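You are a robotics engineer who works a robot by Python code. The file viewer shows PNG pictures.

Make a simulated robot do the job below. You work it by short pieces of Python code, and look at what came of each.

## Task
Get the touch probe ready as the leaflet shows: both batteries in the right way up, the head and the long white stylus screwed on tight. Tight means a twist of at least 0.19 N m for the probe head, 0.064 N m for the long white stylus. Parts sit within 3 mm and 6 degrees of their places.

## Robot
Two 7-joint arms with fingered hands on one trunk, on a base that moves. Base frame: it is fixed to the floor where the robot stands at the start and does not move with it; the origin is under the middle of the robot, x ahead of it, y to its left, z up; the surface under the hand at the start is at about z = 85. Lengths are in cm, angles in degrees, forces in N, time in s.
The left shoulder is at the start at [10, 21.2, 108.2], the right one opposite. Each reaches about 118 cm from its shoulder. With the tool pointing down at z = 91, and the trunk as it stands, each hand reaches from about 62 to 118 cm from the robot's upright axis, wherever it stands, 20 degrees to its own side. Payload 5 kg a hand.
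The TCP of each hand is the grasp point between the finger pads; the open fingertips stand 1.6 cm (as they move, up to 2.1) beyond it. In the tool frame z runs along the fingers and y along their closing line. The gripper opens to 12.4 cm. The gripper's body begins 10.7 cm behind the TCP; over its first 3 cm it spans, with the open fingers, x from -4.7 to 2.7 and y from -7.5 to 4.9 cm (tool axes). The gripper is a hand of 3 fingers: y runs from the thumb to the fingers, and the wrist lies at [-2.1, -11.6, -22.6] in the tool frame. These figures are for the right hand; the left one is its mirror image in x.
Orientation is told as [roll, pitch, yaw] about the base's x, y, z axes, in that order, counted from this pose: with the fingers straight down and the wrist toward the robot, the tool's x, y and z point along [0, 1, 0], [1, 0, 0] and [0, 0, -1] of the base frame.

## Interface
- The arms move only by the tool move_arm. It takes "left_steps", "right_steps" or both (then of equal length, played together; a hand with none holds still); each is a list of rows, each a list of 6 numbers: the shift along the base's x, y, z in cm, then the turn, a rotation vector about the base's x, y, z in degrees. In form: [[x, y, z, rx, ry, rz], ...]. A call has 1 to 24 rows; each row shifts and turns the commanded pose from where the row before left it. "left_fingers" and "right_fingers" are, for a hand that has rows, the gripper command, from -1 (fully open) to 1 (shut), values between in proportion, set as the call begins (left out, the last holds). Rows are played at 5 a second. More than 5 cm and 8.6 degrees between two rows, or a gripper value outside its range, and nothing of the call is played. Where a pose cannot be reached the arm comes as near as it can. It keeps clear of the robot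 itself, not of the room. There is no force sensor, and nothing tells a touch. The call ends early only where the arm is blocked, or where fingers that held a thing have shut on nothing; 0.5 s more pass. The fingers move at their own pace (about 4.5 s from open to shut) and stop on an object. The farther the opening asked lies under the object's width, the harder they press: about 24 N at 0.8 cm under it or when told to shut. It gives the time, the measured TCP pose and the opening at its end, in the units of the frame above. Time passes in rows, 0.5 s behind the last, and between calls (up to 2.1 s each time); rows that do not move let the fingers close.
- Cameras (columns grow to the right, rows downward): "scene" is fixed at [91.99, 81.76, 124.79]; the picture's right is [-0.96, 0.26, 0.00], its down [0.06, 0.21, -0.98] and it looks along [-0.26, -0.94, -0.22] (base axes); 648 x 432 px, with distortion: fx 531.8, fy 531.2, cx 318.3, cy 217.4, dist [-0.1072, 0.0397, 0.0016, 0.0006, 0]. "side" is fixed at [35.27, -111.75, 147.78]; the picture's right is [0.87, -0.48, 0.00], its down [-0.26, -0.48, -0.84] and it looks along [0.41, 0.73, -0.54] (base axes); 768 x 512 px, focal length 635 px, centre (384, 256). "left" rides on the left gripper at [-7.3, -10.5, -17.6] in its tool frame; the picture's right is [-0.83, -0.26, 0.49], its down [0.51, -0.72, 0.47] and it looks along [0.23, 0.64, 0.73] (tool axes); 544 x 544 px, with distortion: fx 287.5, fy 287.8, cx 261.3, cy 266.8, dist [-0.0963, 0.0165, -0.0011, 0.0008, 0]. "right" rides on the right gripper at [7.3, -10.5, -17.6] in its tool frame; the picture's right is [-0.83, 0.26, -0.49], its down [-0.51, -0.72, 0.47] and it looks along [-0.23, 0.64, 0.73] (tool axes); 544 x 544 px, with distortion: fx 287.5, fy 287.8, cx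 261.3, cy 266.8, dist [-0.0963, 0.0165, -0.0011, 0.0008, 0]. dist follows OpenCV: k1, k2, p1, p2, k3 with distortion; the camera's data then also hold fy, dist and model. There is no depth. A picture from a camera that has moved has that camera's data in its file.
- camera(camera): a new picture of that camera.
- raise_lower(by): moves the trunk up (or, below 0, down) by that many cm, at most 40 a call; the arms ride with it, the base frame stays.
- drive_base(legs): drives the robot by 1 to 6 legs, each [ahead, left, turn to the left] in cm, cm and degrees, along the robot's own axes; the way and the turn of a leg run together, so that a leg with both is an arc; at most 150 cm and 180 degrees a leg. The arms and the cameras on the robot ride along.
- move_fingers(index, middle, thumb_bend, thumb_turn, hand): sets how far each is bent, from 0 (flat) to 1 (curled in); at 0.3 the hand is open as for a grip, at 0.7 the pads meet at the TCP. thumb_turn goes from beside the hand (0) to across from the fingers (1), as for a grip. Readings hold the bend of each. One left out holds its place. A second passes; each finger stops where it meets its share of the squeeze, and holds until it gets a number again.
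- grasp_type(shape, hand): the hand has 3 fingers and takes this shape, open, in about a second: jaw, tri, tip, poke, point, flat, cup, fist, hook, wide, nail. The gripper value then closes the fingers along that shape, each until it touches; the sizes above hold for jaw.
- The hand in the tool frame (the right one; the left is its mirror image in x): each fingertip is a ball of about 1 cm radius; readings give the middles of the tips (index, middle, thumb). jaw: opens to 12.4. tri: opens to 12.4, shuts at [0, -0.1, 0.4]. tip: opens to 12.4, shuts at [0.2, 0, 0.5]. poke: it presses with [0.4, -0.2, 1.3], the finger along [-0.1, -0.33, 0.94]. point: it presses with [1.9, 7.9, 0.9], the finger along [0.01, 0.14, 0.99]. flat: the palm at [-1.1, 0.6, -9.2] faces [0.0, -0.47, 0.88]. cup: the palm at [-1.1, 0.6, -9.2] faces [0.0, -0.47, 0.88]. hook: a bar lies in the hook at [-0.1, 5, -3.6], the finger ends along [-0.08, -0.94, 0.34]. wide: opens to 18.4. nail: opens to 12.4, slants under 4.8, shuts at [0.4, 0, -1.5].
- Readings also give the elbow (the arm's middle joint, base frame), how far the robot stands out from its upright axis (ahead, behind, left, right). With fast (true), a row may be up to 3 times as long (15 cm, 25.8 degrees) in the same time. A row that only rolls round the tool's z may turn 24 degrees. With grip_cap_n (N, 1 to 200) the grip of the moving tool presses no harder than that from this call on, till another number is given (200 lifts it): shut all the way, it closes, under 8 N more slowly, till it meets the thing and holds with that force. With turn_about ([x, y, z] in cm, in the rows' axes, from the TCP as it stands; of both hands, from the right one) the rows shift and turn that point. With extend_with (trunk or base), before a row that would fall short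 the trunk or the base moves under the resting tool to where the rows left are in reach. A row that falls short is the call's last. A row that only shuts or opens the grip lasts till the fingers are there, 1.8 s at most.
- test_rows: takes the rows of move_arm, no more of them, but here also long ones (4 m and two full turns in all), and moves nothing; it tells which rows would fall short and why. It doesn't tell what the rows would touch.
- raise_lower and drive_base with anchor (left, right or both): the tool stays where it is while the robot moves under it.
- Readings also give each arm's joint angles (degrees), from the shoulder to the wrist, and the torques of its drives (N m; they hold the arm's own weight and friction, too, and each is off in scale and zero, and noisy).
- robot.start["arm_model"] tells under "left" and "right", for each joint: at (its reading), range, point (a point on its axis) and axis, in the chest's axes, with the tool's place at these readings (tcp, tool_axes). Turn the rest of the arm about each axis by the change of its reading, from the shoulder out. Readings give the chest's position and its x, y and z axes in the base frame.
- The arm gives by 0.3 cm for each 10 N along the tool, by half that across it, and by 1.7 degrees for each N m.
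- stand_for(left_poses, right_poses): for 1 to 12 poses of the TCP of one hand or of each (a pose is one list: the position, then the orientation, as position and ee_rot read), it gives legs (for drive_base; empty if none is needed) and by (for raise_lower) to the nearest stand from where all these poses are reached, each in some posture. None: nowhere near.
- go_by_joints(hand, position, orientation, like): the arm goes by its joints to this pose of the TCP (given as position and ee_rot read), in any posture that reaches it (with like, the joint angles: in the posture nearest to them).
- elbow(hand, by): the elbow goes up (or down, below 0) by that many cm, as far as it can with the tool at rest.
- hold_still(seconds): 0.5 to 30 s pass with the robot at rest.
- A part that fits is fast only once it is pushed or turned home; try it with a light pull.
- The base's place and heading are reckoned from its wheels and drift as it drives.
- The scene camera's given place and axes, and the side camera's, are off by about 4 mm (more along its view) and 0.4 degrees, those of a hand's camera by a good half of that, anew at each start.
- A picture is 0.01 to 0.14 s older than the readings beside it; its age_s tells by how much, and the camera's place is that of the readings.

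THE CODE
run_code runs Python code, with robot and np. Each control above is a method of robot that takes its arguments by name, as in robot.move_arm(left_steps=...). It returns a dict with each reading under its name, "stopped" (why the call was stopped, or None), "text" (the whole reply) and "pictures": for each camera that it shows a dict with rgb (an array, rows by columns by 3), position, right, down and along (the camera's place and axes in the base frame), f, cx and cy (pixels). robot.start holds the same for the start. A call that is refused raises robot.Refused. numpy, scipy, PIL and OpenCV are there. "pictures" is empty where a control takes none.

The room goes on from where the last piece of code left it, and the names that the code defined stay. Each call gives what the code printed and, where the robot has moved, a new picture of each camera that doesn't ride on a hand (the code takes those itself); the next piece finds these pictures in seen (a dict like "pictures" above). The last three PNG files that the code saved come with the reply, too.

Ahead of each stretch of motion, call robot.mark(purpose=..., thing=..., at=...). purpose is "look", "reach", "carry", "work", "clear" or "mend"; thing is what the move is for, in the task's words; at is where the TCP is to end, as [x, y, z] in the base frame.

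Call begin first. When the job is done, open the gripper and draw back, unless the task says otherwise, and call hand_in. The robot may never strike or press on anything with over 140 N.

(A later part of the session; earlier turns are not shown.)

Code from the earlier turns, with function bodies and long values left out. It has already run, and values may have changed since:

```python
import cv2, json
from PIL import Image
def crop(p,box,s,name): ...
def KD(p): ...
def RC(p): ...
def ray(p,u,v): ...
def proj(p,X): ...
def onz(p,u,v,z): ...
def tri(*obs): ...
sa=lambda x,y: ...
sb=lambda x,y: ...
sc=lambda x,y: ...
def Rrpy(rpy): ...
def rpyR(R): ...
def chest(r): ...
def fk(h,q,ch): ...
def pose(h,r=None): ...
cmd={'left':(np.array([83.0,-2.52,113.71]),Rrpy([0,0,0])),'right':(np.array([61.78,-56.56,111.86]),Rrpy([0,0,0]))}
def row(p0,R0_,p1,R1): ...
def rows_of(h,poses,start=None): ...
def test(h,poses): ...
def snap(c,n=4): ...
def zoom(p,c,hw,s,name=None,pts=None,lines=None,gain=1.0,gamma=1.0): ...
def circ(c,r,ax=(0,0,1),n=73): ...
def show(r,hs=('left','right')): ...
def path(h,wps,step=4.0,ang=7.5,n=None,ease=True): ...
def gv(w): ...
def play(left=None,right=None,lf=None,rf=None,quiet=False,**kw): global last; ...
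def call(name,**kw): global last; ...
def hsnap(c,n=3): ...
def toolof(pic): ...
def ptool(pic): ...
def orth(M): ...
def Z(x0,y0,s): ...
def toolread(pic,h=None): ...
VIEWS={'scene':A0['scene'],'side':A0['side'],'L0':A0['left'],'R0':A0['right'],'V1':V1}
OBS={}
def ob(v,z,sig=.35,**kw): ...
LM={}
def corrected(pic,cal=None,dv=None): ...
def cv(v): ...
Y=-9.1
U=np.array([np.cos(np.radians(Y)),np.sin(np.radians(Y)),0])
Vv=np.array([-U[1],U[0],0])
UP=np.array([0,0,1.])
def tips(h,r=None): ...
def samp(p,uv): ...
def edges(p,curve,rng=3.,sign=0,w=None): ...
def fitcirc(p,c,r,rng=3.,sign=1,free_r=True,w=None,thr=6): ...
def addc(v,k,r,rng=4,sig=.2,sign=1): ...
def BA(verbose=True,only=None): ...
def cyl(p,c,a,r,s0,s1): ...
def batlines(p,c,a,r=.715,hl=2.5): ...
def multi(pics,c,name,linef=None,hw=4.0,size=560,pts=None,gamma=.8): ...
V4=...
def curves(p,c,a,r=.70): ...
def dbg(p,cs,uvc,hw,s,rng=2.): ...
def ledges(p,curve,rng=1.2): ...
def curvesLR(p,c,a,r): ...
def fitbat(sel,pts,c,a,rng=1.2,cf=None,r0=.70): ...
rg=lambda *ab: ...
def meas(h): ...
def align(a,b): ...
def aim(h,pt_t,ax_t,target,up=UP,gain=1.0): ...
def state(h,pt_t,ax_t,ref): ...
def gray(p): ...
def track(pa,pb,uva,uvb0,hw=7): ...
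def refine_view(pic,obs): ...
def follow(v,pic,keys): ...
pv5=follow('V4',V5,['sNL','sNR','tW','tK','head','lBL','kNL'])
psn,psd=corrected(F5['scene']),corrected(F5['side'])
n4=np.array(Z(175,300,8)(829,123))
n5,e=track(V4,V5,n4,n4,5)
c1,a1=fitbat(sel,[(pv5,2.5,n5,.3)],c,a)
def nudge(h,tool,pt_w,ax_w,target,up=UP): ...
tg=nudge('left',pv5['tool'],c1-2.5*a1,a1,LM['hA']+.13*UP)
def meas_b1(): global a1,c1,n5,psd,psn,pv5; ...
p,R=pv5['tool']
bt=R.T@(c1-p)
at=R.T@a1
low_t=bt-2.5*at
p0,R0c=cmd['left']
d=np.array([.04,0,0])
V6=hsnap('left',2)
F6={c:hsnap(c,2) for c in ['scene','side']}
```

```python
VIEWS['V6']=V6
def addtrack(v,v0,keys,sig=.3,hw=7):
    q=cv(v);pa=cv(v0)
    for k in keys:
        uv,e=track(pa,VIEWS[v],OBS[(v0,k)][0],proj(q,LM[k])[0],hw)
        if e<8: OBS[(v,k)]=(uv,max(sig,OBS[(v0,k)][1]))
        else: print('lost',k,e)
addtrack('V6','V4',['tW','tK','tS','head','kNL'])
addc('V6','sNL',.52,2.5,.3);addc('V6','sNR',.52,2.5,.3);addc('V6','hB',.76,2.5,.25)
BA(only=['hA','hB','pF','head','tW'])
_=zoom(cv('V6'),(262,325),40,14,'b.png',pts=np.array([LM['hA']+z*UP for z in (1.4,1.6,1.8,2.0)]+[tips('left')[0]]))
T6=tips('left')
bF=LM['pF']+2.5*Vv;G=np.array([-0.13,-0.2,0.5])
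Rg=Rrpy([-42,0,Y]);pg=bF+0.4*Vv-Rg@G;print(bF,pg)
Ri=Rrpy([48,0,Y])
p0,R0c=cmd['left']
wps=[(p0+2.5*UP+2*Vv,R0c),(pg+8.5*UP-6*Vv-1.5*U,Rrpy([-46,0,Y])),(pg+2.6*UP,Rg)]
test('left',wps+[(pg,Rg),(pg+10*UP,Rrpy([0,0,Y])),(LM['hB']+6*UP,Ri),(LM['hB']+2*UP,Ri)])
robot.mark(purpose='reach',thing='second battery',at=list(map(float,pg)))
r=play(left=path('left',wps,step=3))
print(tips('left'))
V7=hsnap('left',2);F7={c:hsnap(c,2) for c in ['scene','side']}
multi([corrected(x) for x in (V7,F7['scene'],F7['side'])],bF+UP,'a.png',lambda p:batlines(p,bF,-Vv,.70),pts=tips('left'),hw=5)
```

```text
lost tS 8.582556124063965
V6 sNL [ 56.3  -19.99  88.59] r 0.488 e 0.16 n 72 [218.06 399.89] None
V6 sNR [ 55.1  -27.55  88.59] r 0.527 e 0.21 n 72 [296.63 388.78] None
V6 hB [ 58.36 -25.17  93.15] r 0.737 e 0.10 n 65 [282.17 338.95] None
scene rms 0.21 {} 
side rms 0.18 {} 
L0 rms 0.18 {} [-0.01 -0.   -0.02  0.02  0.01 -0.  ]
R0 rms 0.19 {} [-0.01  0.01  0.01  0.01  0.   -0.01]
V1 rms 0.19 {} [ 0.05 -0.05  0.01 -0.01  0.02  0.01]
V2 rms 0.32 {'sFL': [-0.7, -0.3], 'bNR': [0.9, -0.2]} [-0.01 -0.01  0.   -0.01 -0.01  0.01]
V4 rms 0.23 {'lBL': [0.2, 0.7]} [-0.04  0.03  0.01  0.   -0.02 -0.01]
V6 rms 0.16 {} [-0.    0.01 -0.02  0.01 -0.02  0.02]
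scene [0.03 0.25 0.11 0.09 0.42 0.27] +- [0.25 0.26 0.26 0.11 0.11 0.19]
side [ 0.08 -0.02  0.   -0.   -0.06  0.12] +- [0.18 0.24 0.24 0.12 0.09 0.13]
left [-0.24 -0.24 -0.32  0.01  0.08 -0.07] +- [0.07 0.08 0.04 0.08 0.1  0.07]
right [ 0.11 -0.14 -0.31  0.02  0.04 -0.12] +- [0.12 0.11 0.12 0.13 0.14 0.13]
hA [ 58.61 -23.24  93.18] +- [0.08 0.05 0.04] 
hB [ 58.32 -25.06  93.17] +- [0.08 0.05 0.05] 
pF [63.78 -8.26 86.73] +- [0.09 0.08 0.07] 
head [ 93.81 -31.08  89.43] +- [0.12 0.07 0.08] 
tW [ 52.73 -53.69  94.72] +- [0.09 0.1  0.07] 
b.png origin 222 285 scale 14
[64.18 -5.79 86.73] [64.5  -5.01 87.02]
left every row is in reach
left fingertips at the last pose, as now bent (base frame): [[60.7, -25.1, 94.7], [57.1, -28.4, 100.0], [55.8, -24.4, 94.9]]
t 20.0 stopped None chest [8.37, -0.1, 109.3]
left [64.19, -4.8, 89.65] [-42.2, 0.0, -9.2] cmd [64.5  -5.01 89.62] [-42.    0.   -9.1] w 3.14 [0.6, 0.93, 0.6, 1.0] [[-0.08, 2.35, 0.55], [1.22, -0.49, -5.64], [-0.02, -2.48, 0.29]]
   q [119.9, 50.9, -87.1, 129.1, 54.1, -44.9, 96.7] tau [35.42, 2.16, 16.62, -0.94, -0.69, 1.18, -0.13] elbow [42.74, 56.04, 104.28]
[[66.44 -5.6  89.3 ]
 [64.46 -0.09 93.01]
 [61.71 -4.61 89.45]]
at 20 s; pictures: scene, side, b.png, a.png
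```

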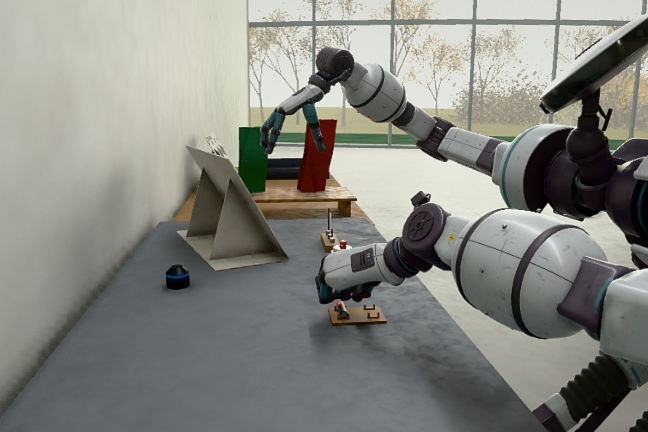

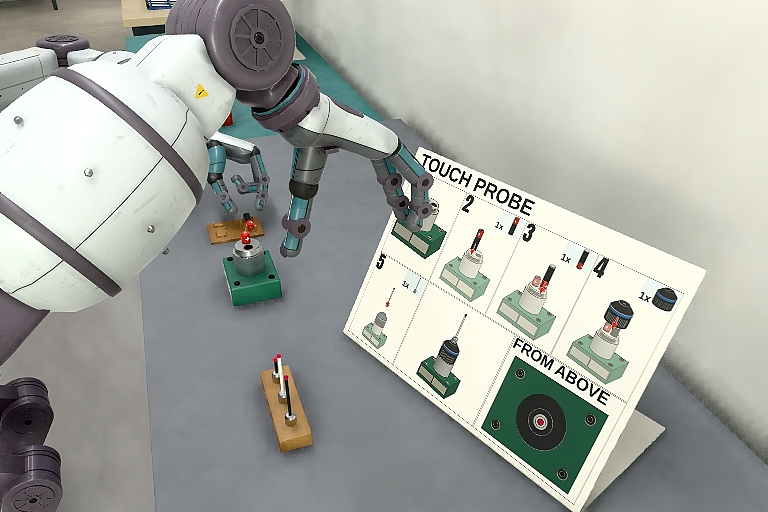

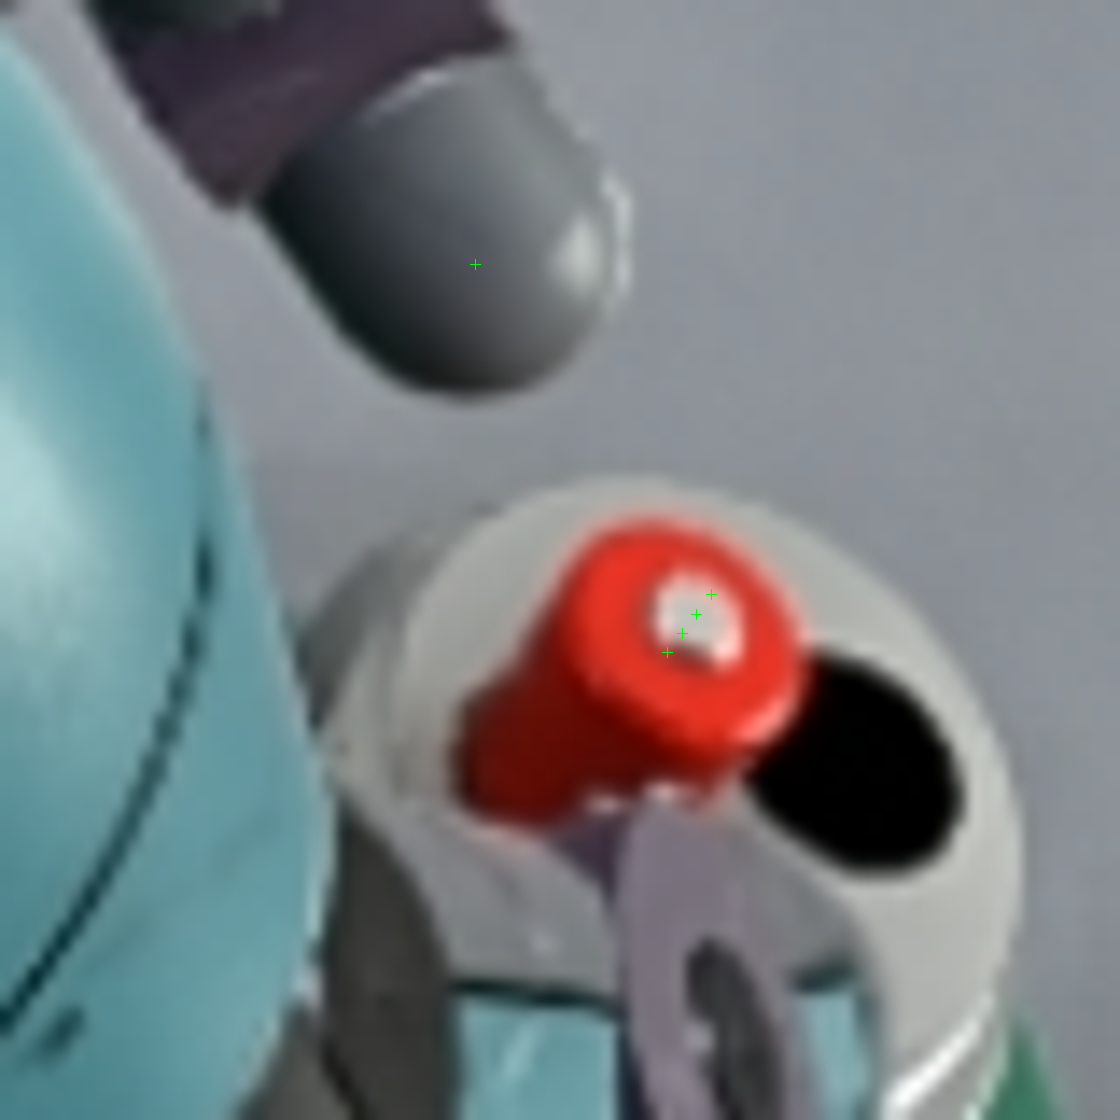

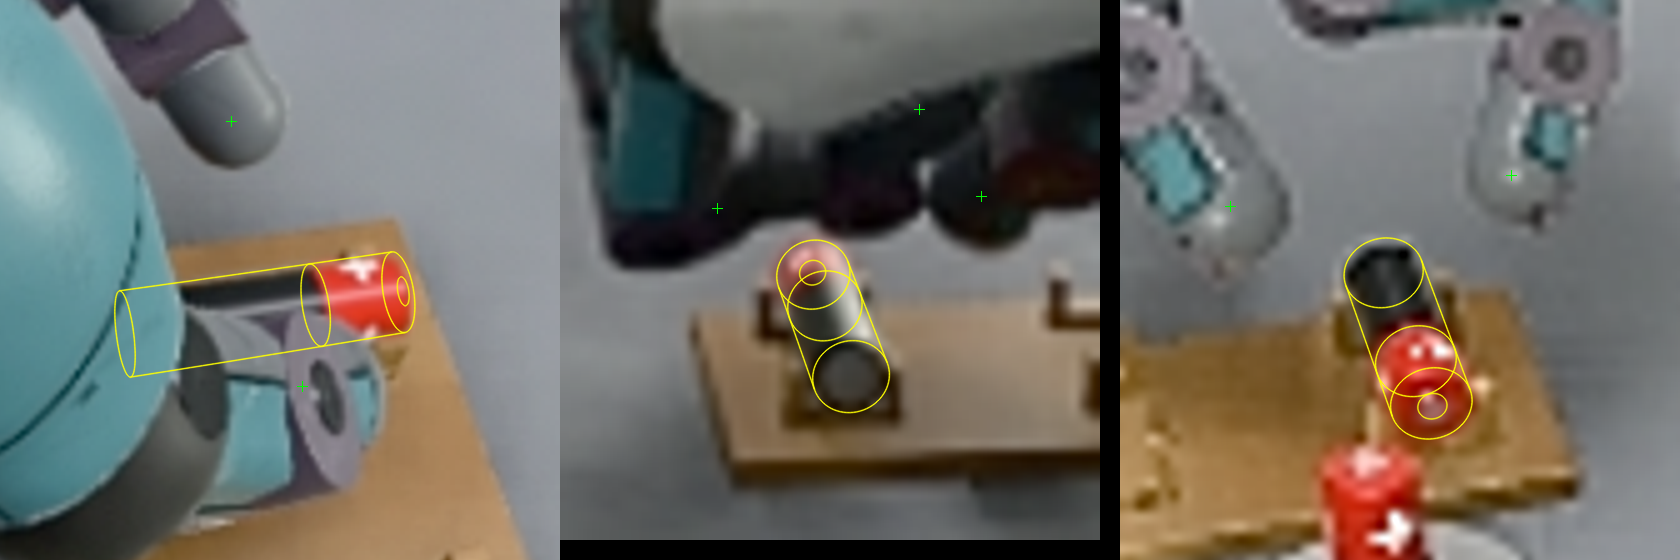

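```python
ps=path('left',[(pg+np.array([.12,-.15,-.02]),Rg)],n=4)
r=play(left=ps);print(tips('left'));p,R=meas('left');print('pinch offset',p+R@G-(bF+.4*Vv))
```

```text
t 21.3 stopped None chest [8.37, -0.03, 109.35]
left [64.49, -4.94, 87.23] [-42.3, 0.1, -9.2] cmd [64.62 -5.16 87.  ] [-42.    0.   -9.1] w 3.12 [0.6, 0.93, 0.6, 1.0] [[-0.08, 2.35, 0.55], [1.22, -0.49, -5.64], [-0.05, -2.5, 0.29]]
   q [117.7, 50.4, -88.3, 128.1, 50.9, -43.4, 97.2] tau [33.52, 1.99, 14.54, -0.46, -0.68, 0.91, -0.23] elbow [42.92, 55.67, 103.4]
[[66.74 -5.74 86.87]
 [64.76 -0.22 90.58]
 [61.98 -4.77 87.05]]
pinch offset [-0.01  0.04  0.2 ]
at 21 s; pictures: scene, side
```

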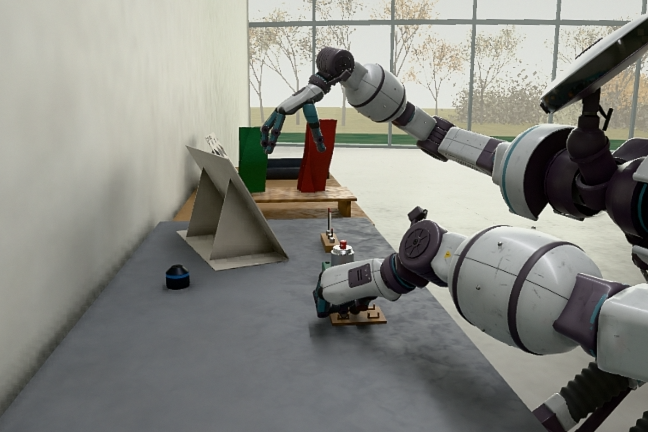

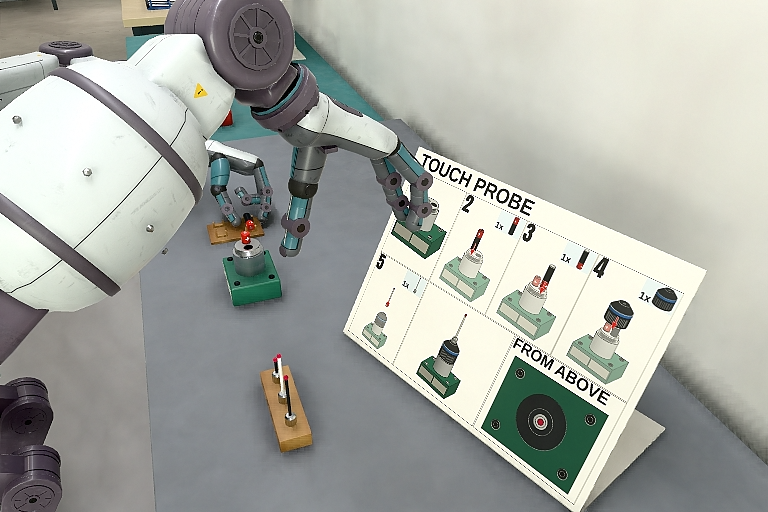

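```python
p0,R0c=cmd['left'];q=(p0-.19*UP,R0c)
r=play(left=[q]*6,lf=1,grip_cap_n=12);print(tips('left'));p,R=meas('left');print('pinch offset',p+R@G-(bF+.4*Vv))
V8=hsnap('left',2);F8={c:hsnap(c,1) for c in ['scene','side']}
multi([corrected(x) for x in (V8,F8['scene'],F8['side'])],bF,'a.png',lambda p:batlines(p,bF,-Vv,.70),pts=tips('left'))
```

```text
t 23.0 stopped None chest [8.38, -0.06, 109.34]
left [64.46, -4.9, 86.98] [-42.3, 0.1, -9.2] cmd [64.62 -5.16 86.81] [-42.    0.   -9.1] w 1.11 [0.68, 0.95, 0.66, 1.0] [[-0.22, 1.19, 0.49], [1.13, -0.53, -6.03], [-0.32, -1.73, 0.33]]
   q [117.5, 50.5, -88.3, 128.2, 50.7, -43.4, 97.3] tau [32.26, 2.05, 13.31, -0.79, -0.69, 0.36, -0.34] elbow [42.77, 55.55, 103.24]
[[65.56 -5.58 86.76]
 [64.73  0.01 90.68]
 [62.68 -5.08 86.95]]
pinch offset [-0.05  0.07 -0.03]
at 23 s; pictures: scene, side, a.png
```

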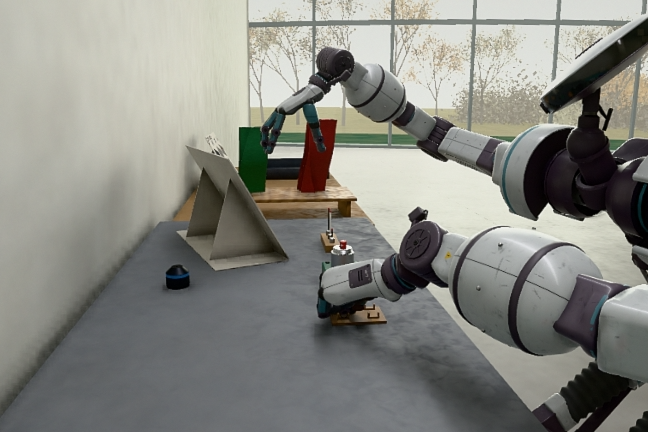

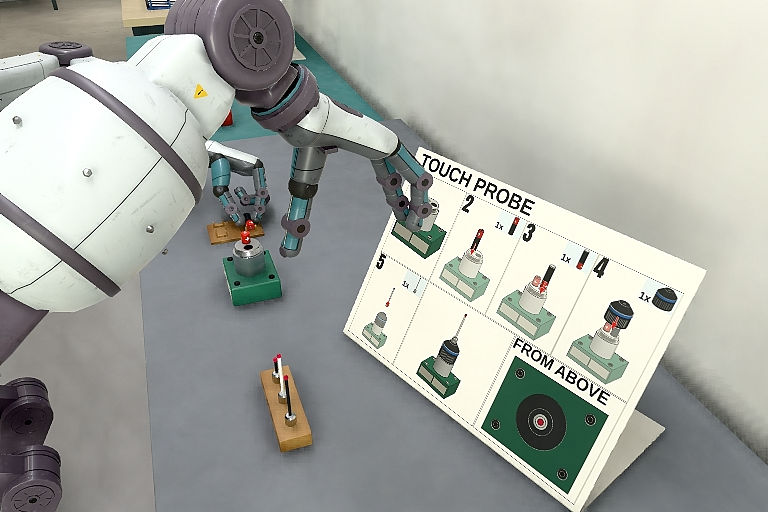

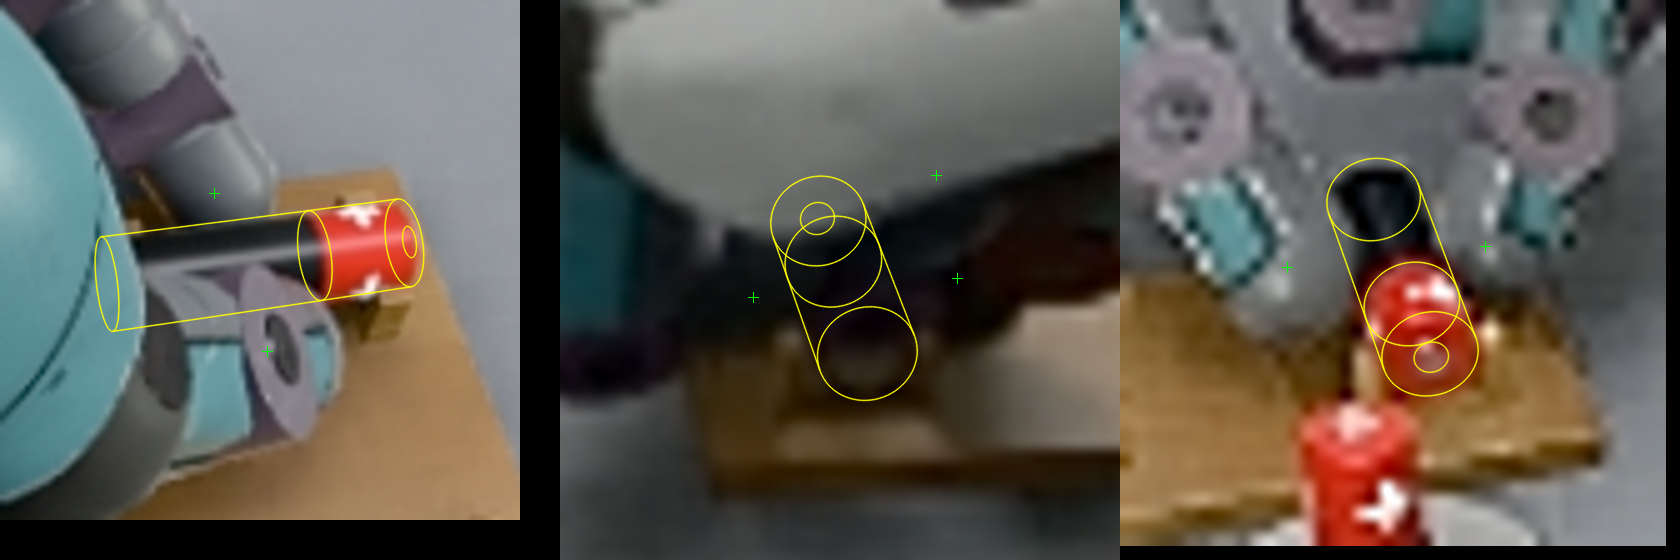

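```python
p,R=meas('left');bt=R.T@(bF-p);at=R.T@(-Vv);print(bt,at)
Ri=Rrpy([47.7,0,Y]);ph=LM['hB']+4.6*UP-0.1*Vv-Ri@bt
robot.mark(purpose='carry',thing='second battery',at=list(map(float,ph-3.6*UP)))
p0=cmd['left'][0]
ps=path('left',[(p0+2.0*UP+np.array([-.05,.15,0]),Rg)],n=2)
old=cmd['left'];cmd['left']=ps[-1]
ps+=path('left',[(p0+8.5*UP-3*Vv,Rrpy([-20,0,Y])),(ph+2.0*UP+5*Vv+1.5*U,Rrpy([22,0,Y])),(ph+1.0*UP,Rrpy([43,0,Y])),(ph,Ri)],step=2.5,ang=7);cmd['left']=old
print(len(ps));t=test('left',ps)
if 'every row is in reach' in t:
    r=play(left=ps)
    V9=hsnap('left',3);F9={c:hsnap(c,2) for c in ['scene','side']}
    p,R=meas('left');c=p+R@bt;a=R@at;print(c,a)
    multi([corrected(x) for x in (V9,F9['scene'],F9['side'])],c-1.8*UP,'a.png',lambda p:batlines(p,c,a,.70)+[circ(LM['hB'],.76)],pts=tips('left'),hw=4.5)
    _=zoom(corrected(V9),(272,272),272,2,'b.png',pts=np.array([LM[k] for k in LM if k[0] in 'hsb']))
```

```text
[-0.5  -0.14  0.79] [-0.74  0.    0.67]
18
left every row is in reach
left fingertips at the last pose, as now bent (base frame): [[59.5, -25.4, 98.0], [57.3, -28.9, 103.5], [56.7, -25.1, 98.2]]
t 27.8 stopped None chest [8.31, -0.05, 109.24]
left [58.26, -25.36, 98.56] [47.6, -0.1, -9.3] cmd [ 58.4  -25.43  98.67] [47.7  0.  -9.1] w 0.92 [0.67, 1.0, 0.66, 1.0] [[-0.32, 1.3, 0.55], [1.18, -0.31, -7.03], [-0.23, -1.73, 0.33]]
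   q [153.2, -17.2, -100.9, 91.8, 77.2, -115.0, 73.7] tau [34.71, 12.7, 13.75, -9.02, -1.09, -0.89, 0.09] elbow [50.35, 3.68, 127.81]
[ 58.15 -25.09  97.65] [ 0. -0. -1.]
b.png origin 0 0 scale 2
at 28 s; pictures: scene, side, a.png, b.png
```

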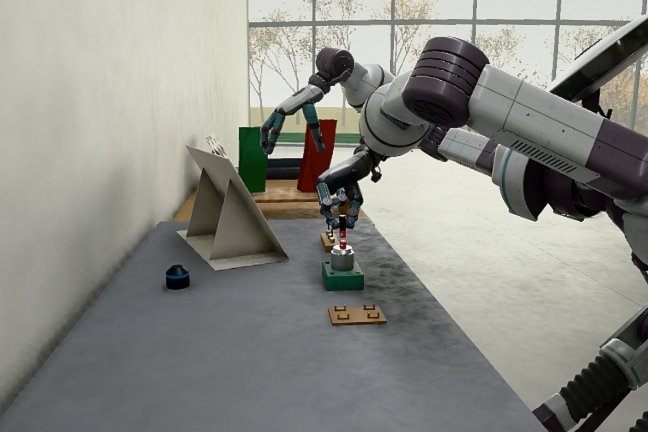

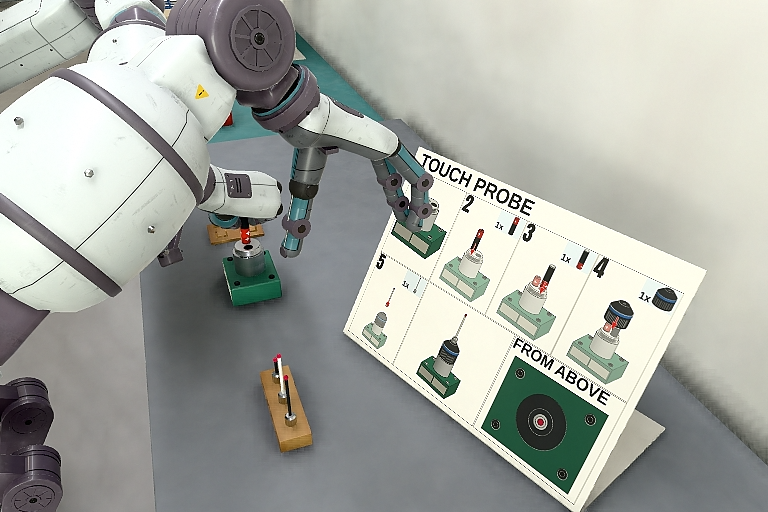

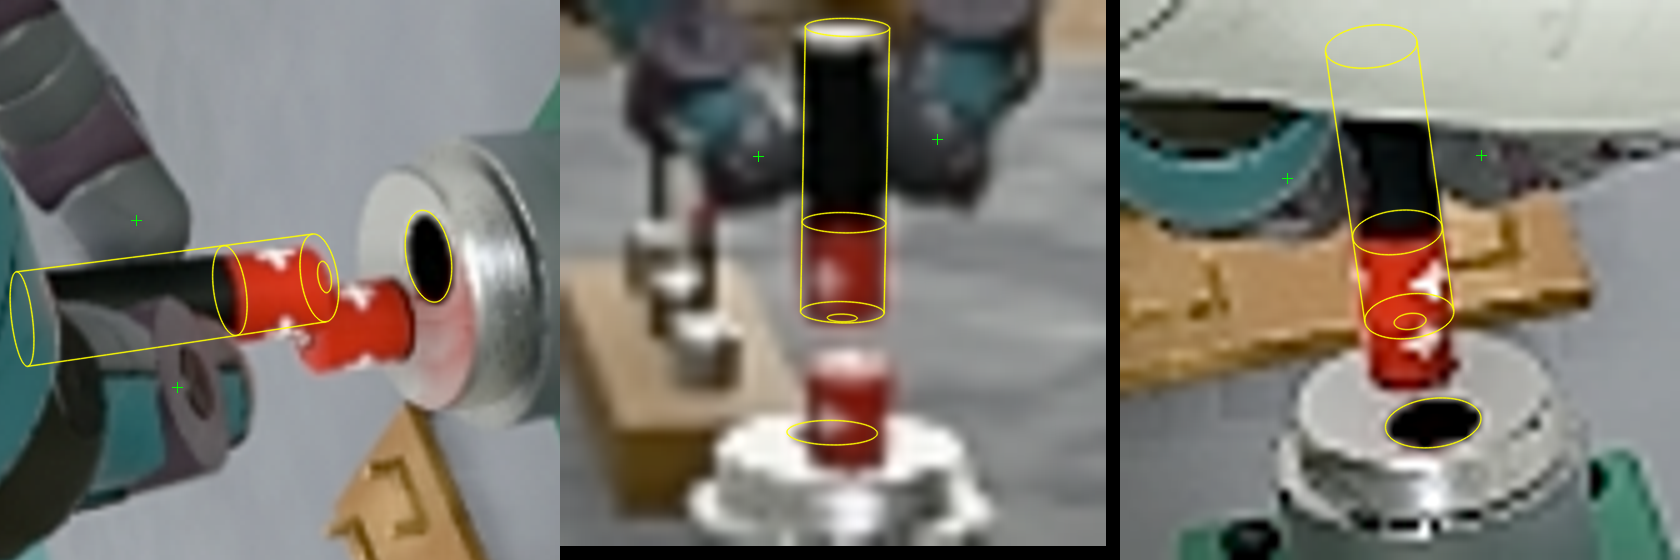

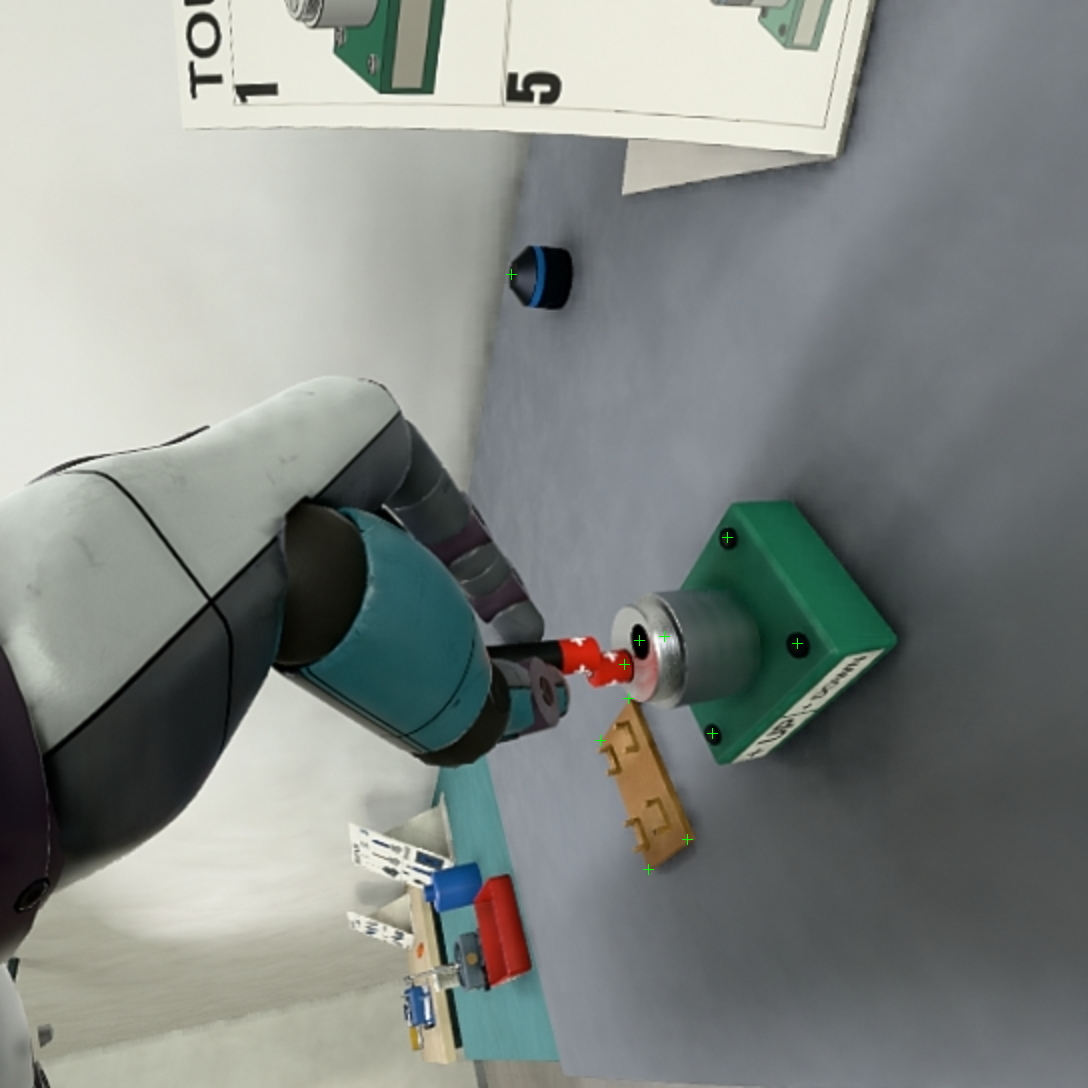

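```python
VIEWS['V9']=V9
addc('V9','hB',.76,2,.2)
for k in ['sNL','sNR','sFR']: addc('V9',k,.52,2,.4)
BA(only=['hA','hB','head','tW'])
pv=cv('V9');psn,psd=corrected(F9['scene']),corrected(F9['side'])
def curvesB(p,c,a,r):
    cs=curves(p,c,a,r);j=1 if p['name']=='left' else 0
    l,rr=('s1','s2') if proj(p,cs['s1'])[12,j]<proj(p,cs['s2'])[12,j] else ('s2','s1')
    cs['L'],cs['R']=cs.pop(l),cs.pop(rr);return cs
p,R=pv['tool'];c=p+R@bt+np.array([.03,.15,0]);a=R@at
sel=[(pv,{'L':rg(3,5,8,17,22,23),'R':rg(17,19),'pn':rg(2,14)}),(psd,{'R':rg(8,18),'L':rg(15,22)}),(psn,{'L':rg(2,6,15,23),'R':rg(2,6,15,23),'pn':rg(4,12)})]
c1,a1=fitbat(sel,[],c,a,cf=curvesB,rng=1.5);print('hole',LM['hB'])
multi([pv,psn,psd],c1-1.0*UP,'a.png',lambda p:batlines(p,c1,a1,.70)+[circ(LM['hB'],.76)],hw=4)
Image.fromarray(dbg(pv,curvesB(pv,c1,a1,.7),(276,328),36,14,1.2)).save('b.png')
```

```text
V9 hB [ 58.23 -25.06  93.17] r 0.739 e 0.09 n 72 [319.49 320.52] None
V9 sNL [ 56.19 -19.99  88.61] r 0.535 e 0.35 n 72 [356.37 366.94] None
V9 sNR [ 55.01 -27.44  88.6 ] r 0.549 e 0.46 n 72 [398.57 322.44] None
V9 sFR [ 60.58 -28.36  88.6 ] r 0.566 e 0.40 n 72 [363.53 268.41] None
scene rms 0.21 {} 
side rms 0.18 {} 
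L0 rms 0.18 {} [-0.01 -0.01 -0.02  0.01  0.01 -0.01]
R0 rms 0.20 {} [-0.01  0.01  0.01  0.01  0.   -0.01]
V1 rms 0.19 {} [ 0.04 -0.04  0.   -0.01  0.02  0.01]
V2 rms 0.32 {'sFL': [-0.7, -0.3], 'bNR': [0.9, -0.2]} [-0.02  0.   -0.   -0.01 -0.01  0.01]
V4 rms 0.23 {} [-0.05  0.03  0.01 -0.   -0.02 -0.01]
V6 rms 0.15 {} [-0.01  0.01 -0.02  0.01 -0.01  0.02]
V9 rms 0.17 {} [ 0.04 -0.01  0.01  0.   -0.01 -0.  ]
scene [0.04 0.24 0.14 0.11 0.41 0.27] +- [0.25 0.26 0.26 0.11 0.11 0.19]
side [ 0.07 -0.   -0.01 -0.01 -0.06  0.11] +- [0.18 0.23 0.23 0.11 0.09 0.13]
left [-0.22 -0.23 -0.32  0.01  0.08 -0.09] +- [0.07 0.08 0.04 0.08 0.1  0.07]
right [ 0.13 -0.14 -0.3   0.02  0.04 -0.14] +- [0.12 0.11 0.12 0.13 0.14 0.13]
hA [ 58.61 -23.22  93.18] +- [0.08 0.05 0.04] 
hB [ 58.32 -25.04  93.18] +- [0.08 0.05 0.03] 
head [ 93.81 -31.07  89.43] +- [0.12 0.06 0.08] 
tW [ 52.73 -53.65  94.71] +- [0.09 0.09 0.06] 
c [ 58.3  -24.82  97.67] tilt deg [ 1.62 -1.08] +- [0.85 1.21] r [0.69 0.63 0.7 ] bottom [ 58.23 -24.77  95.17] +- [0.03 0.05] med 0.10863945000798876
hole [ 58.32 -25.04  93.18]
at 28 s; pictures: a.png, b.png
```

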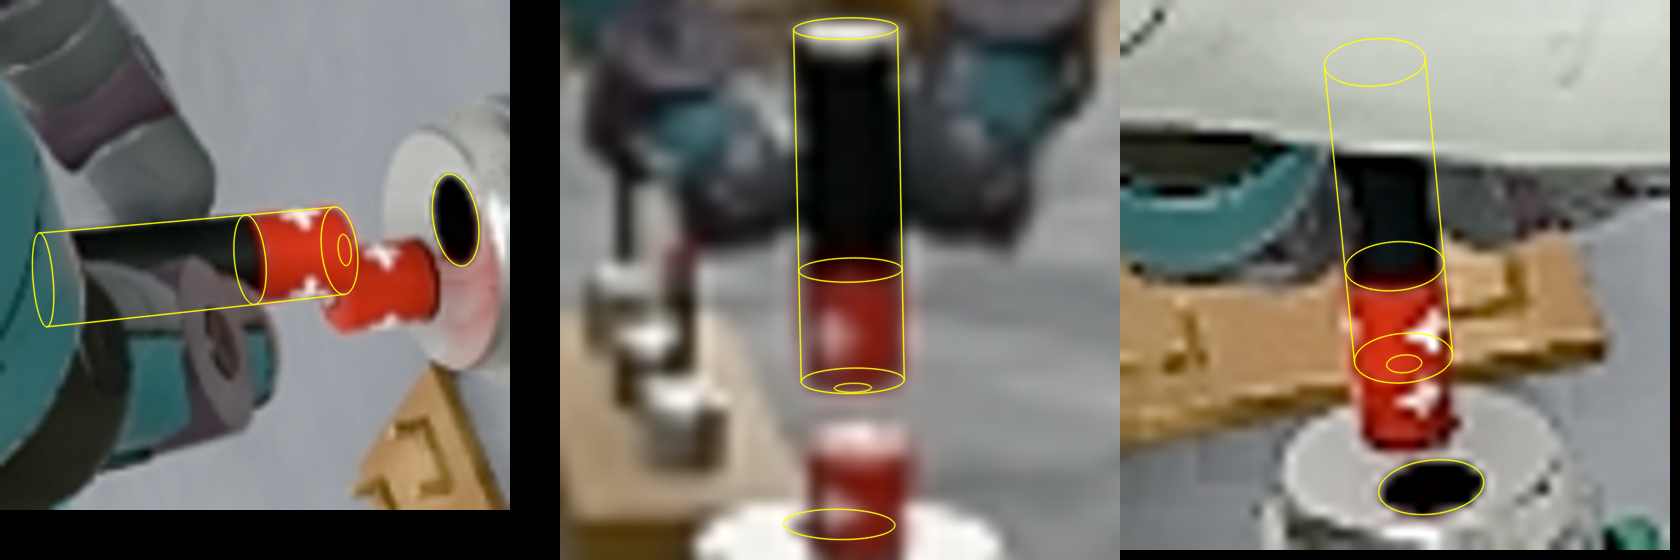

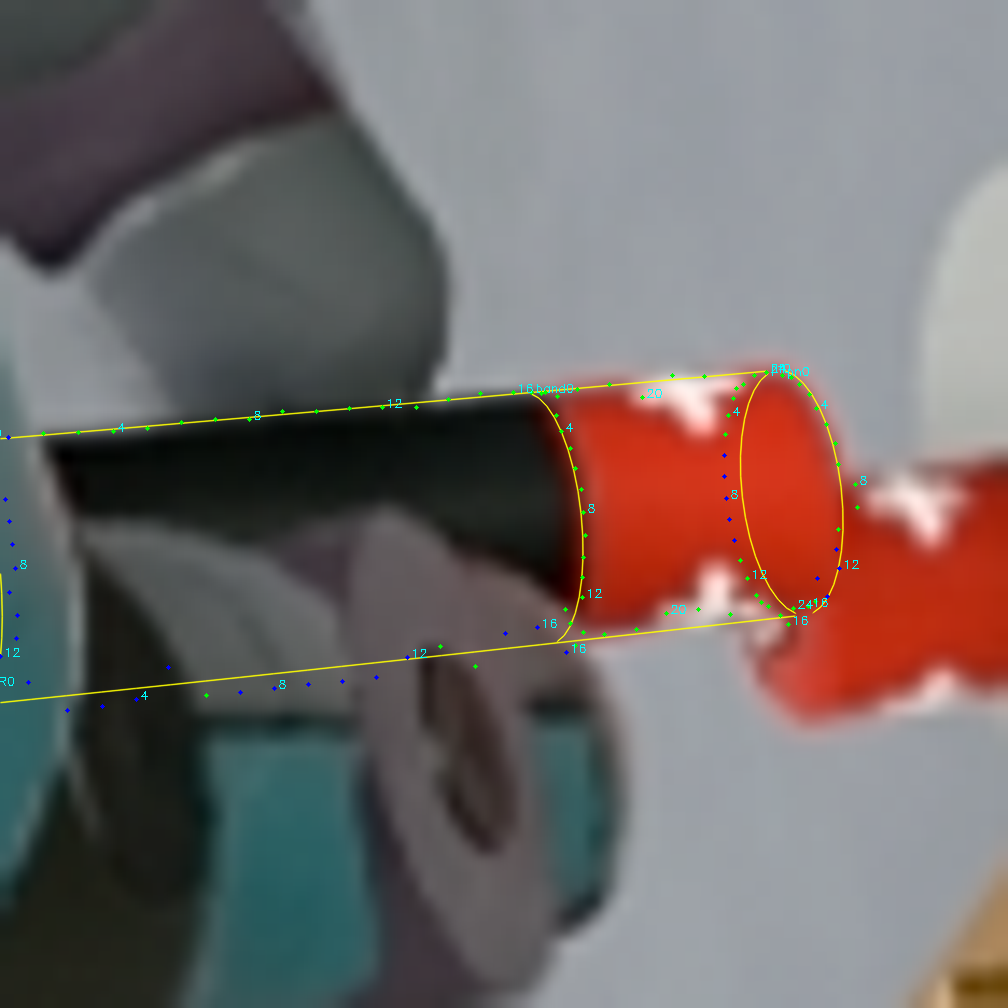

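```python
p,R=pv['tool'];bt=R.T@(c1-p);at=R.T@a1;low_t=bt+2.5*at
tg=nudge('left',pv['tool'],c1+2.5*a1,-a1,LM['hB']+.2*UP)
r=play(left=path('left',[(tg[0]+1.3*UP,tg[1]),tg],n=4));state('left',low_t,-at,LM['hB'])
def circobs(pic,keys):
    q=corrected(pic);obs=[]
    for k in keys:
        c,r,e,n=fitcirc(q,LM[k],.75 if k[0]=='h' else .53,2.5);uv=proj(q,c)[0]
        if k[0]=='s' and ('V9',k) in OBS and pic['name']=='left' and abs(pic['r']['left_ee_rot'][0]-47)<10: uv=uv+proj(cv('V9'),LM[k])[0]-OBS[('V9',k)][0]
        obs.append((LM[k],uv,.2 if k[0]=='h' else .3))
    return obs
def meas_b2(keys=('hB','sNL','sNR','sFR'),end=True):
    global pv,psn,psd,c1,a1
    V=hsnap('left',2);F={c:hsnap(c,2) for c in ['scene','side']}
    pv=refine_view(V,circobs(V,keys));psn,psd=corrected(F['scene']),corrected(F['side'])
    p,R=pv['tool'];c=p+R@bt;a=R@at;print('rigid bottom',c+2.5*a)
    d={'L':rg(3,5,8,17,22,23),'R':rg(17,19,22,23),'pn':rg(2,6)} if end else {'L':rg(3,5,8,17),'R':rg(17,19),'band':rg(3,12)}
    sel=[(pv,d),(psd,{'R':rg(8,15),'L':rg(13,18)}),(psn,{'L':rg(1,6,13,15),'R':rg(1,6,13,15)})]
    c1,a1=fitbat(sel,[],c,a,cf=curvesB);print('hole',LM['hB'])
    multi([pv,psn,psd],c1-1.0*UP,'a.png',lambda p:batlines(p,c1,a1,.70)+[circ(LM['hB'],.76)],hw=3.8)
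meas_b2()
```

```text
t 29.1 stopped None chest [8.44, 0.09, 109.37]
left [58.31, -25.56, 96.81] [46.9, -1.9, -9.2] cmd [ 58.39 -25.63  96.89] [46.89 -1.77 -9.09] w 0.92 [0.67, 1.0, 0.66, 1.0] [[-0.32, 1.3, 0.55], [1.18, -0.31, -7.03], [-0.23, -1.73, 0.33]]
   q [151.3, -17.5, -101.6, 92.6, 75.0, -115.1, 76.3] tau [35.33, 11.6, 13.78, -8.86, -1.13, -1.03, 0.1] elbow [50.7, 3.29, 126.45]
offset [0.06 0.05 0.23] tilt [ 0.03 -0.04] err [-0.05  0.1  -0.08]
dv [-0.03 -0.07  0.01 -0.    0.02 -0.  ] res 2.0706212959080026
rigid bottom [ 58.34 -25.06  93.42]
c [ 58.31 -25.09  95.94] tilt deg [0.96 1.38] +- [1.19 1.57] r [0.7  0.62 0.65] bottom [ 58.27 -25.15  93.44] +- [0.07 0.09] med 0.10264736827042618
hole [ 58.32 -25.04  93.18]
at 29 s; pictures: scene, side, a.png
```

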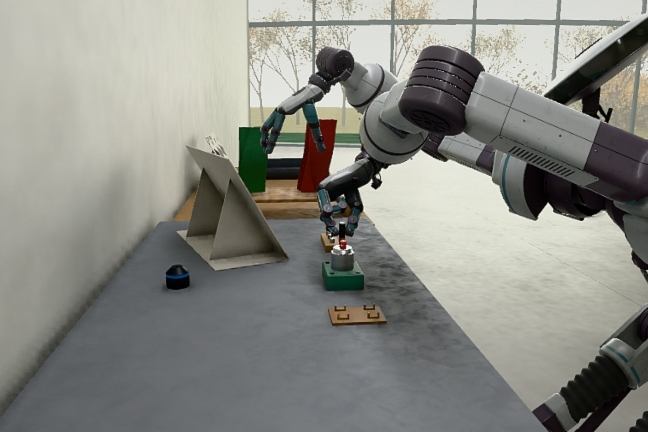

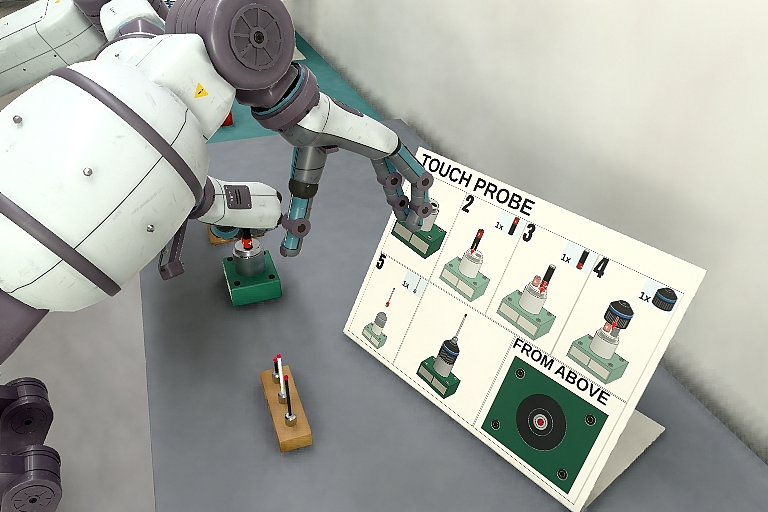

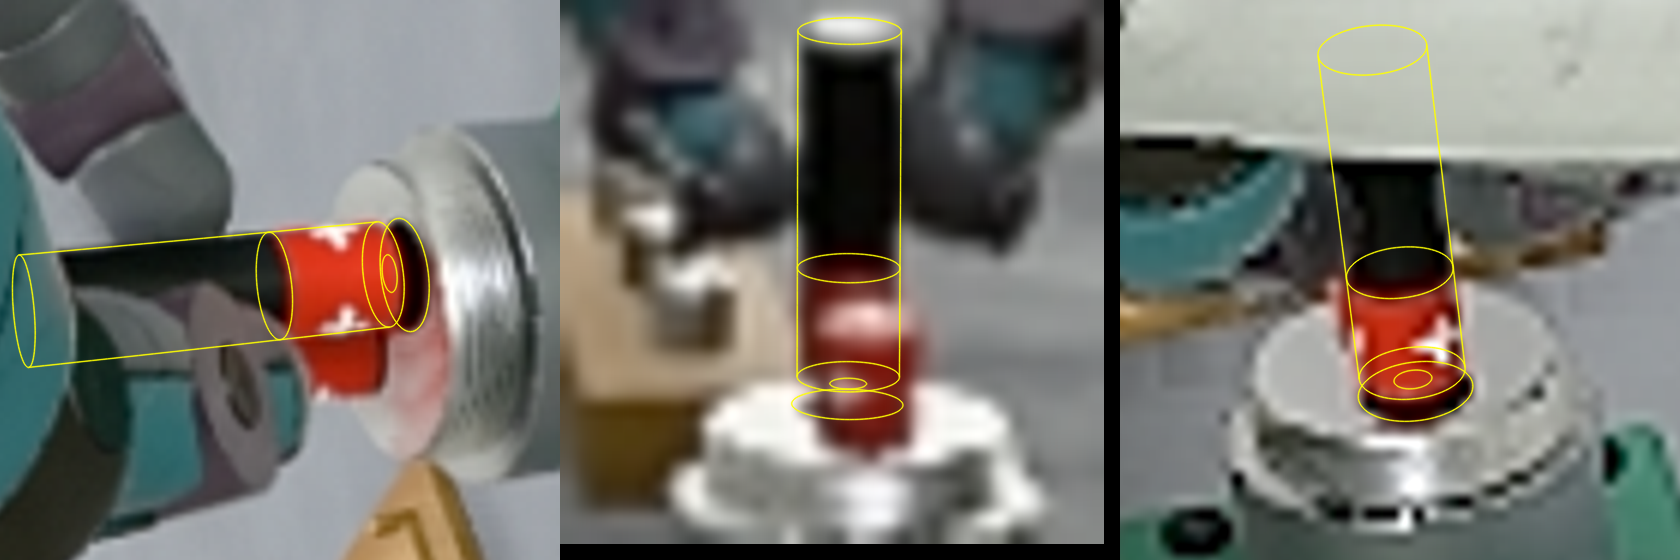

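```python
p0,R0c=cmd['left'];d=np.array([0,.02,0])
r=play(left=[(p0+d-z*UP,R0c) for z in (.2,.4,.6,.85)]);state('left',low_t,-at,LM['hB'])
meas_b2(('sNL','sNR','sFR'),False);print(tips('left'))
```

```text
t 30.3 stopped None chest [8.45, 0.08, 109.35]
left [58.23, -25.59, 96.11] [46.9, -2.0, -9.2] cmd [ 58.39 -25.61  96.04] [46.89 -1.77 -9.09] w 0.92 [0.67, 1.0, 0.66, 1.0] [[-0.32, 1.3, 0.55], [1.18, -0.31, -7.03], [-0.23, -1.73, 0.33]]
   q [150.7, -17.7, -102.0, 92.7, 74.7, -115.0, 76.8] tau [35.39, 11.02, 13.63, -8.31, -1.29, -0.96, 0.11] elbow [50.78, 3.15, 126.0]
offset [-0.01  0.02 -0.49] tilt [-0.   -0.03] err [-0.12  0.05  0.04]
dv [ 0.   -0.05 -0.01 -0.02 -0.01  0.01] res 0.971272818388925
rigid bottom [ 58.31 -25.07  92.68]
c [ 58.35 -25.01  95.12] tilt deg [1.56 2.12] +- [1.16 1.64] r [0.71 0.64 0.65] bottom [ 58.28 -25.1   92.62] +- [0.07 0.09] med 0.12532018637934234
hole [ 58.32 -25.04  93.18]
[[ 59.56 -25.62  95.55]
 [ 57.04 -29.78 101.76]
 [ 56.55 -25.23  95.66]]
at 30 s; pictures: scene, side, a.png
```

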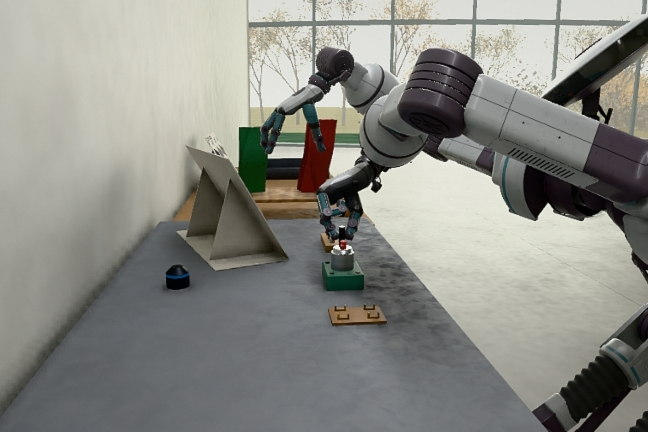

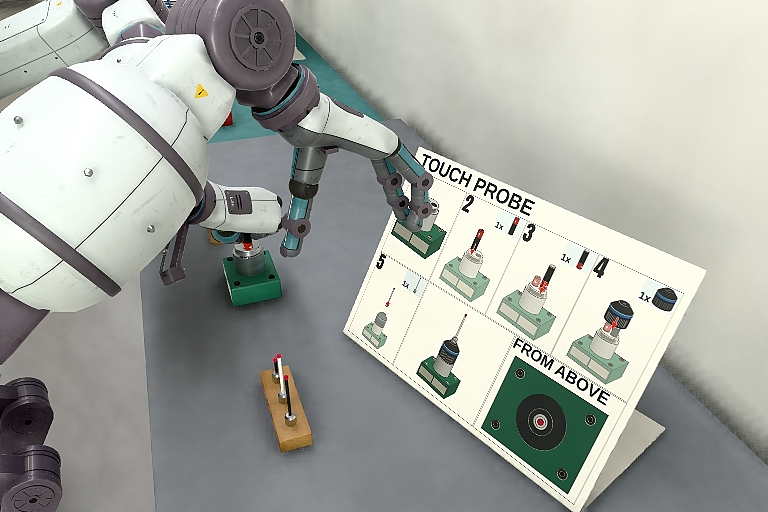

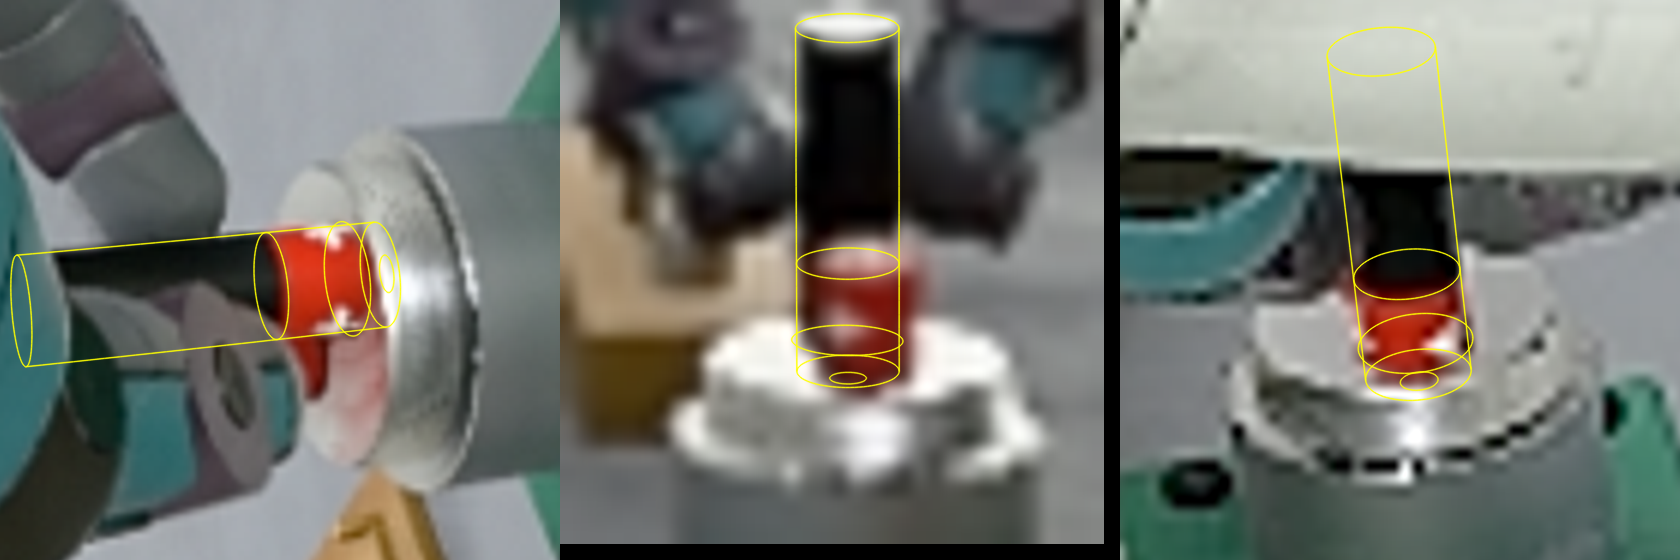

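```python
p0,R0c=cmd['left']
r=play(left=[(p0-z*UP,R0c) for z in (.35,.8,1.15)]);state('left',low_t,-at,LM['hB'])
robot.mark(purpose='clear',thing='second battery',at=list(map(float,cmd['left'][0])))
r=play(left=[cmd['left']],lf=gv(2.9))
V10=hsnap('left',3);F10={c:hsnap(c,2) for c in ['scene','side']}
pv=refine_view(V10,circobs(V10,('sNL','sNR','sFR')))
multi([pv]+[corrected(x) for x in (F10['scene'],F10['side'])],LM['hB']+UP,'a.png',lambda p:batlines(p,LM['hB']-.7*UP,-UP,.70)[:3],hw=4)
# the leaflet, rectified
Sd=cv('side')
src=np.float32([[419,146.5],[706.5,269.5],[579,514],[342.5,331.5]]);dst=np.float32([[0,0],[1680,0],[1680,1188],[0,1188]])
Hm=cv2.getPerspectiveTransform(src,dst);w=cv2.warpPerspective(Sd['rgb'],Hm,(1680,1188),flags=cv2.INTER_CUBIC)
Image.fromarray(w).save('b.png')
```

```text
t 31.1 stopped None chest [8.44, 0.09, 109.36]
left [58.35, -25.53, 94.93] [46.9, -2.0, -9.2] cmd [ 58.39 -25.61  94.89] [46.89 -1.77 -9.09] w 0.92 [0.67, 1.0, 0.66, 1.0] [[-0.32, 1.3, 0.55], [1.18, -0.31, -7.03], [-0.23, -1.73, 0.33]]
   q [149.8, -18.1, -102.7, 92.6, 74.1, -114.8, 77.3] tau [34.79, 10.61, 13.54, -8.17, -1.0, -0.76, 0.1] elbow [50.87, 3.14, 125.11]
offset [ 0.09  0.04 -1.66] tilt [-0.03 -0.07] err [-0.03  0.07  0.03]
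t 32.5 stopped None chest [8.44, 0.08, 109.35]
left [58.35, -25.52, 94.89] [46.9, -2.0, -9.2] cmd [ 58.39 -25.61  94.89] [46.89 -1.77 -9.09] w 2.71 [0.59, 0.95, 0.61, 1.0] [[-0.17, 2.48, 0.63], [1.15, -0.47, -5.98], [-0.01, -2.63, 0.37]]
   q [149.8, -18.0, -102.7, 92.7, 74.1, -114.7, 77.4] tau [36.1, 10.95, 13.24, -8.47, -1.13, -1.06, 0.06] elbow [50.87, 3.14, 125.11]
dv [ 0.01 -0.1  -0.07 -0.04 -0.03 -0.02] res 2.817842731091863
at 33 s; pictures: scene, side, a.png, b.png
```

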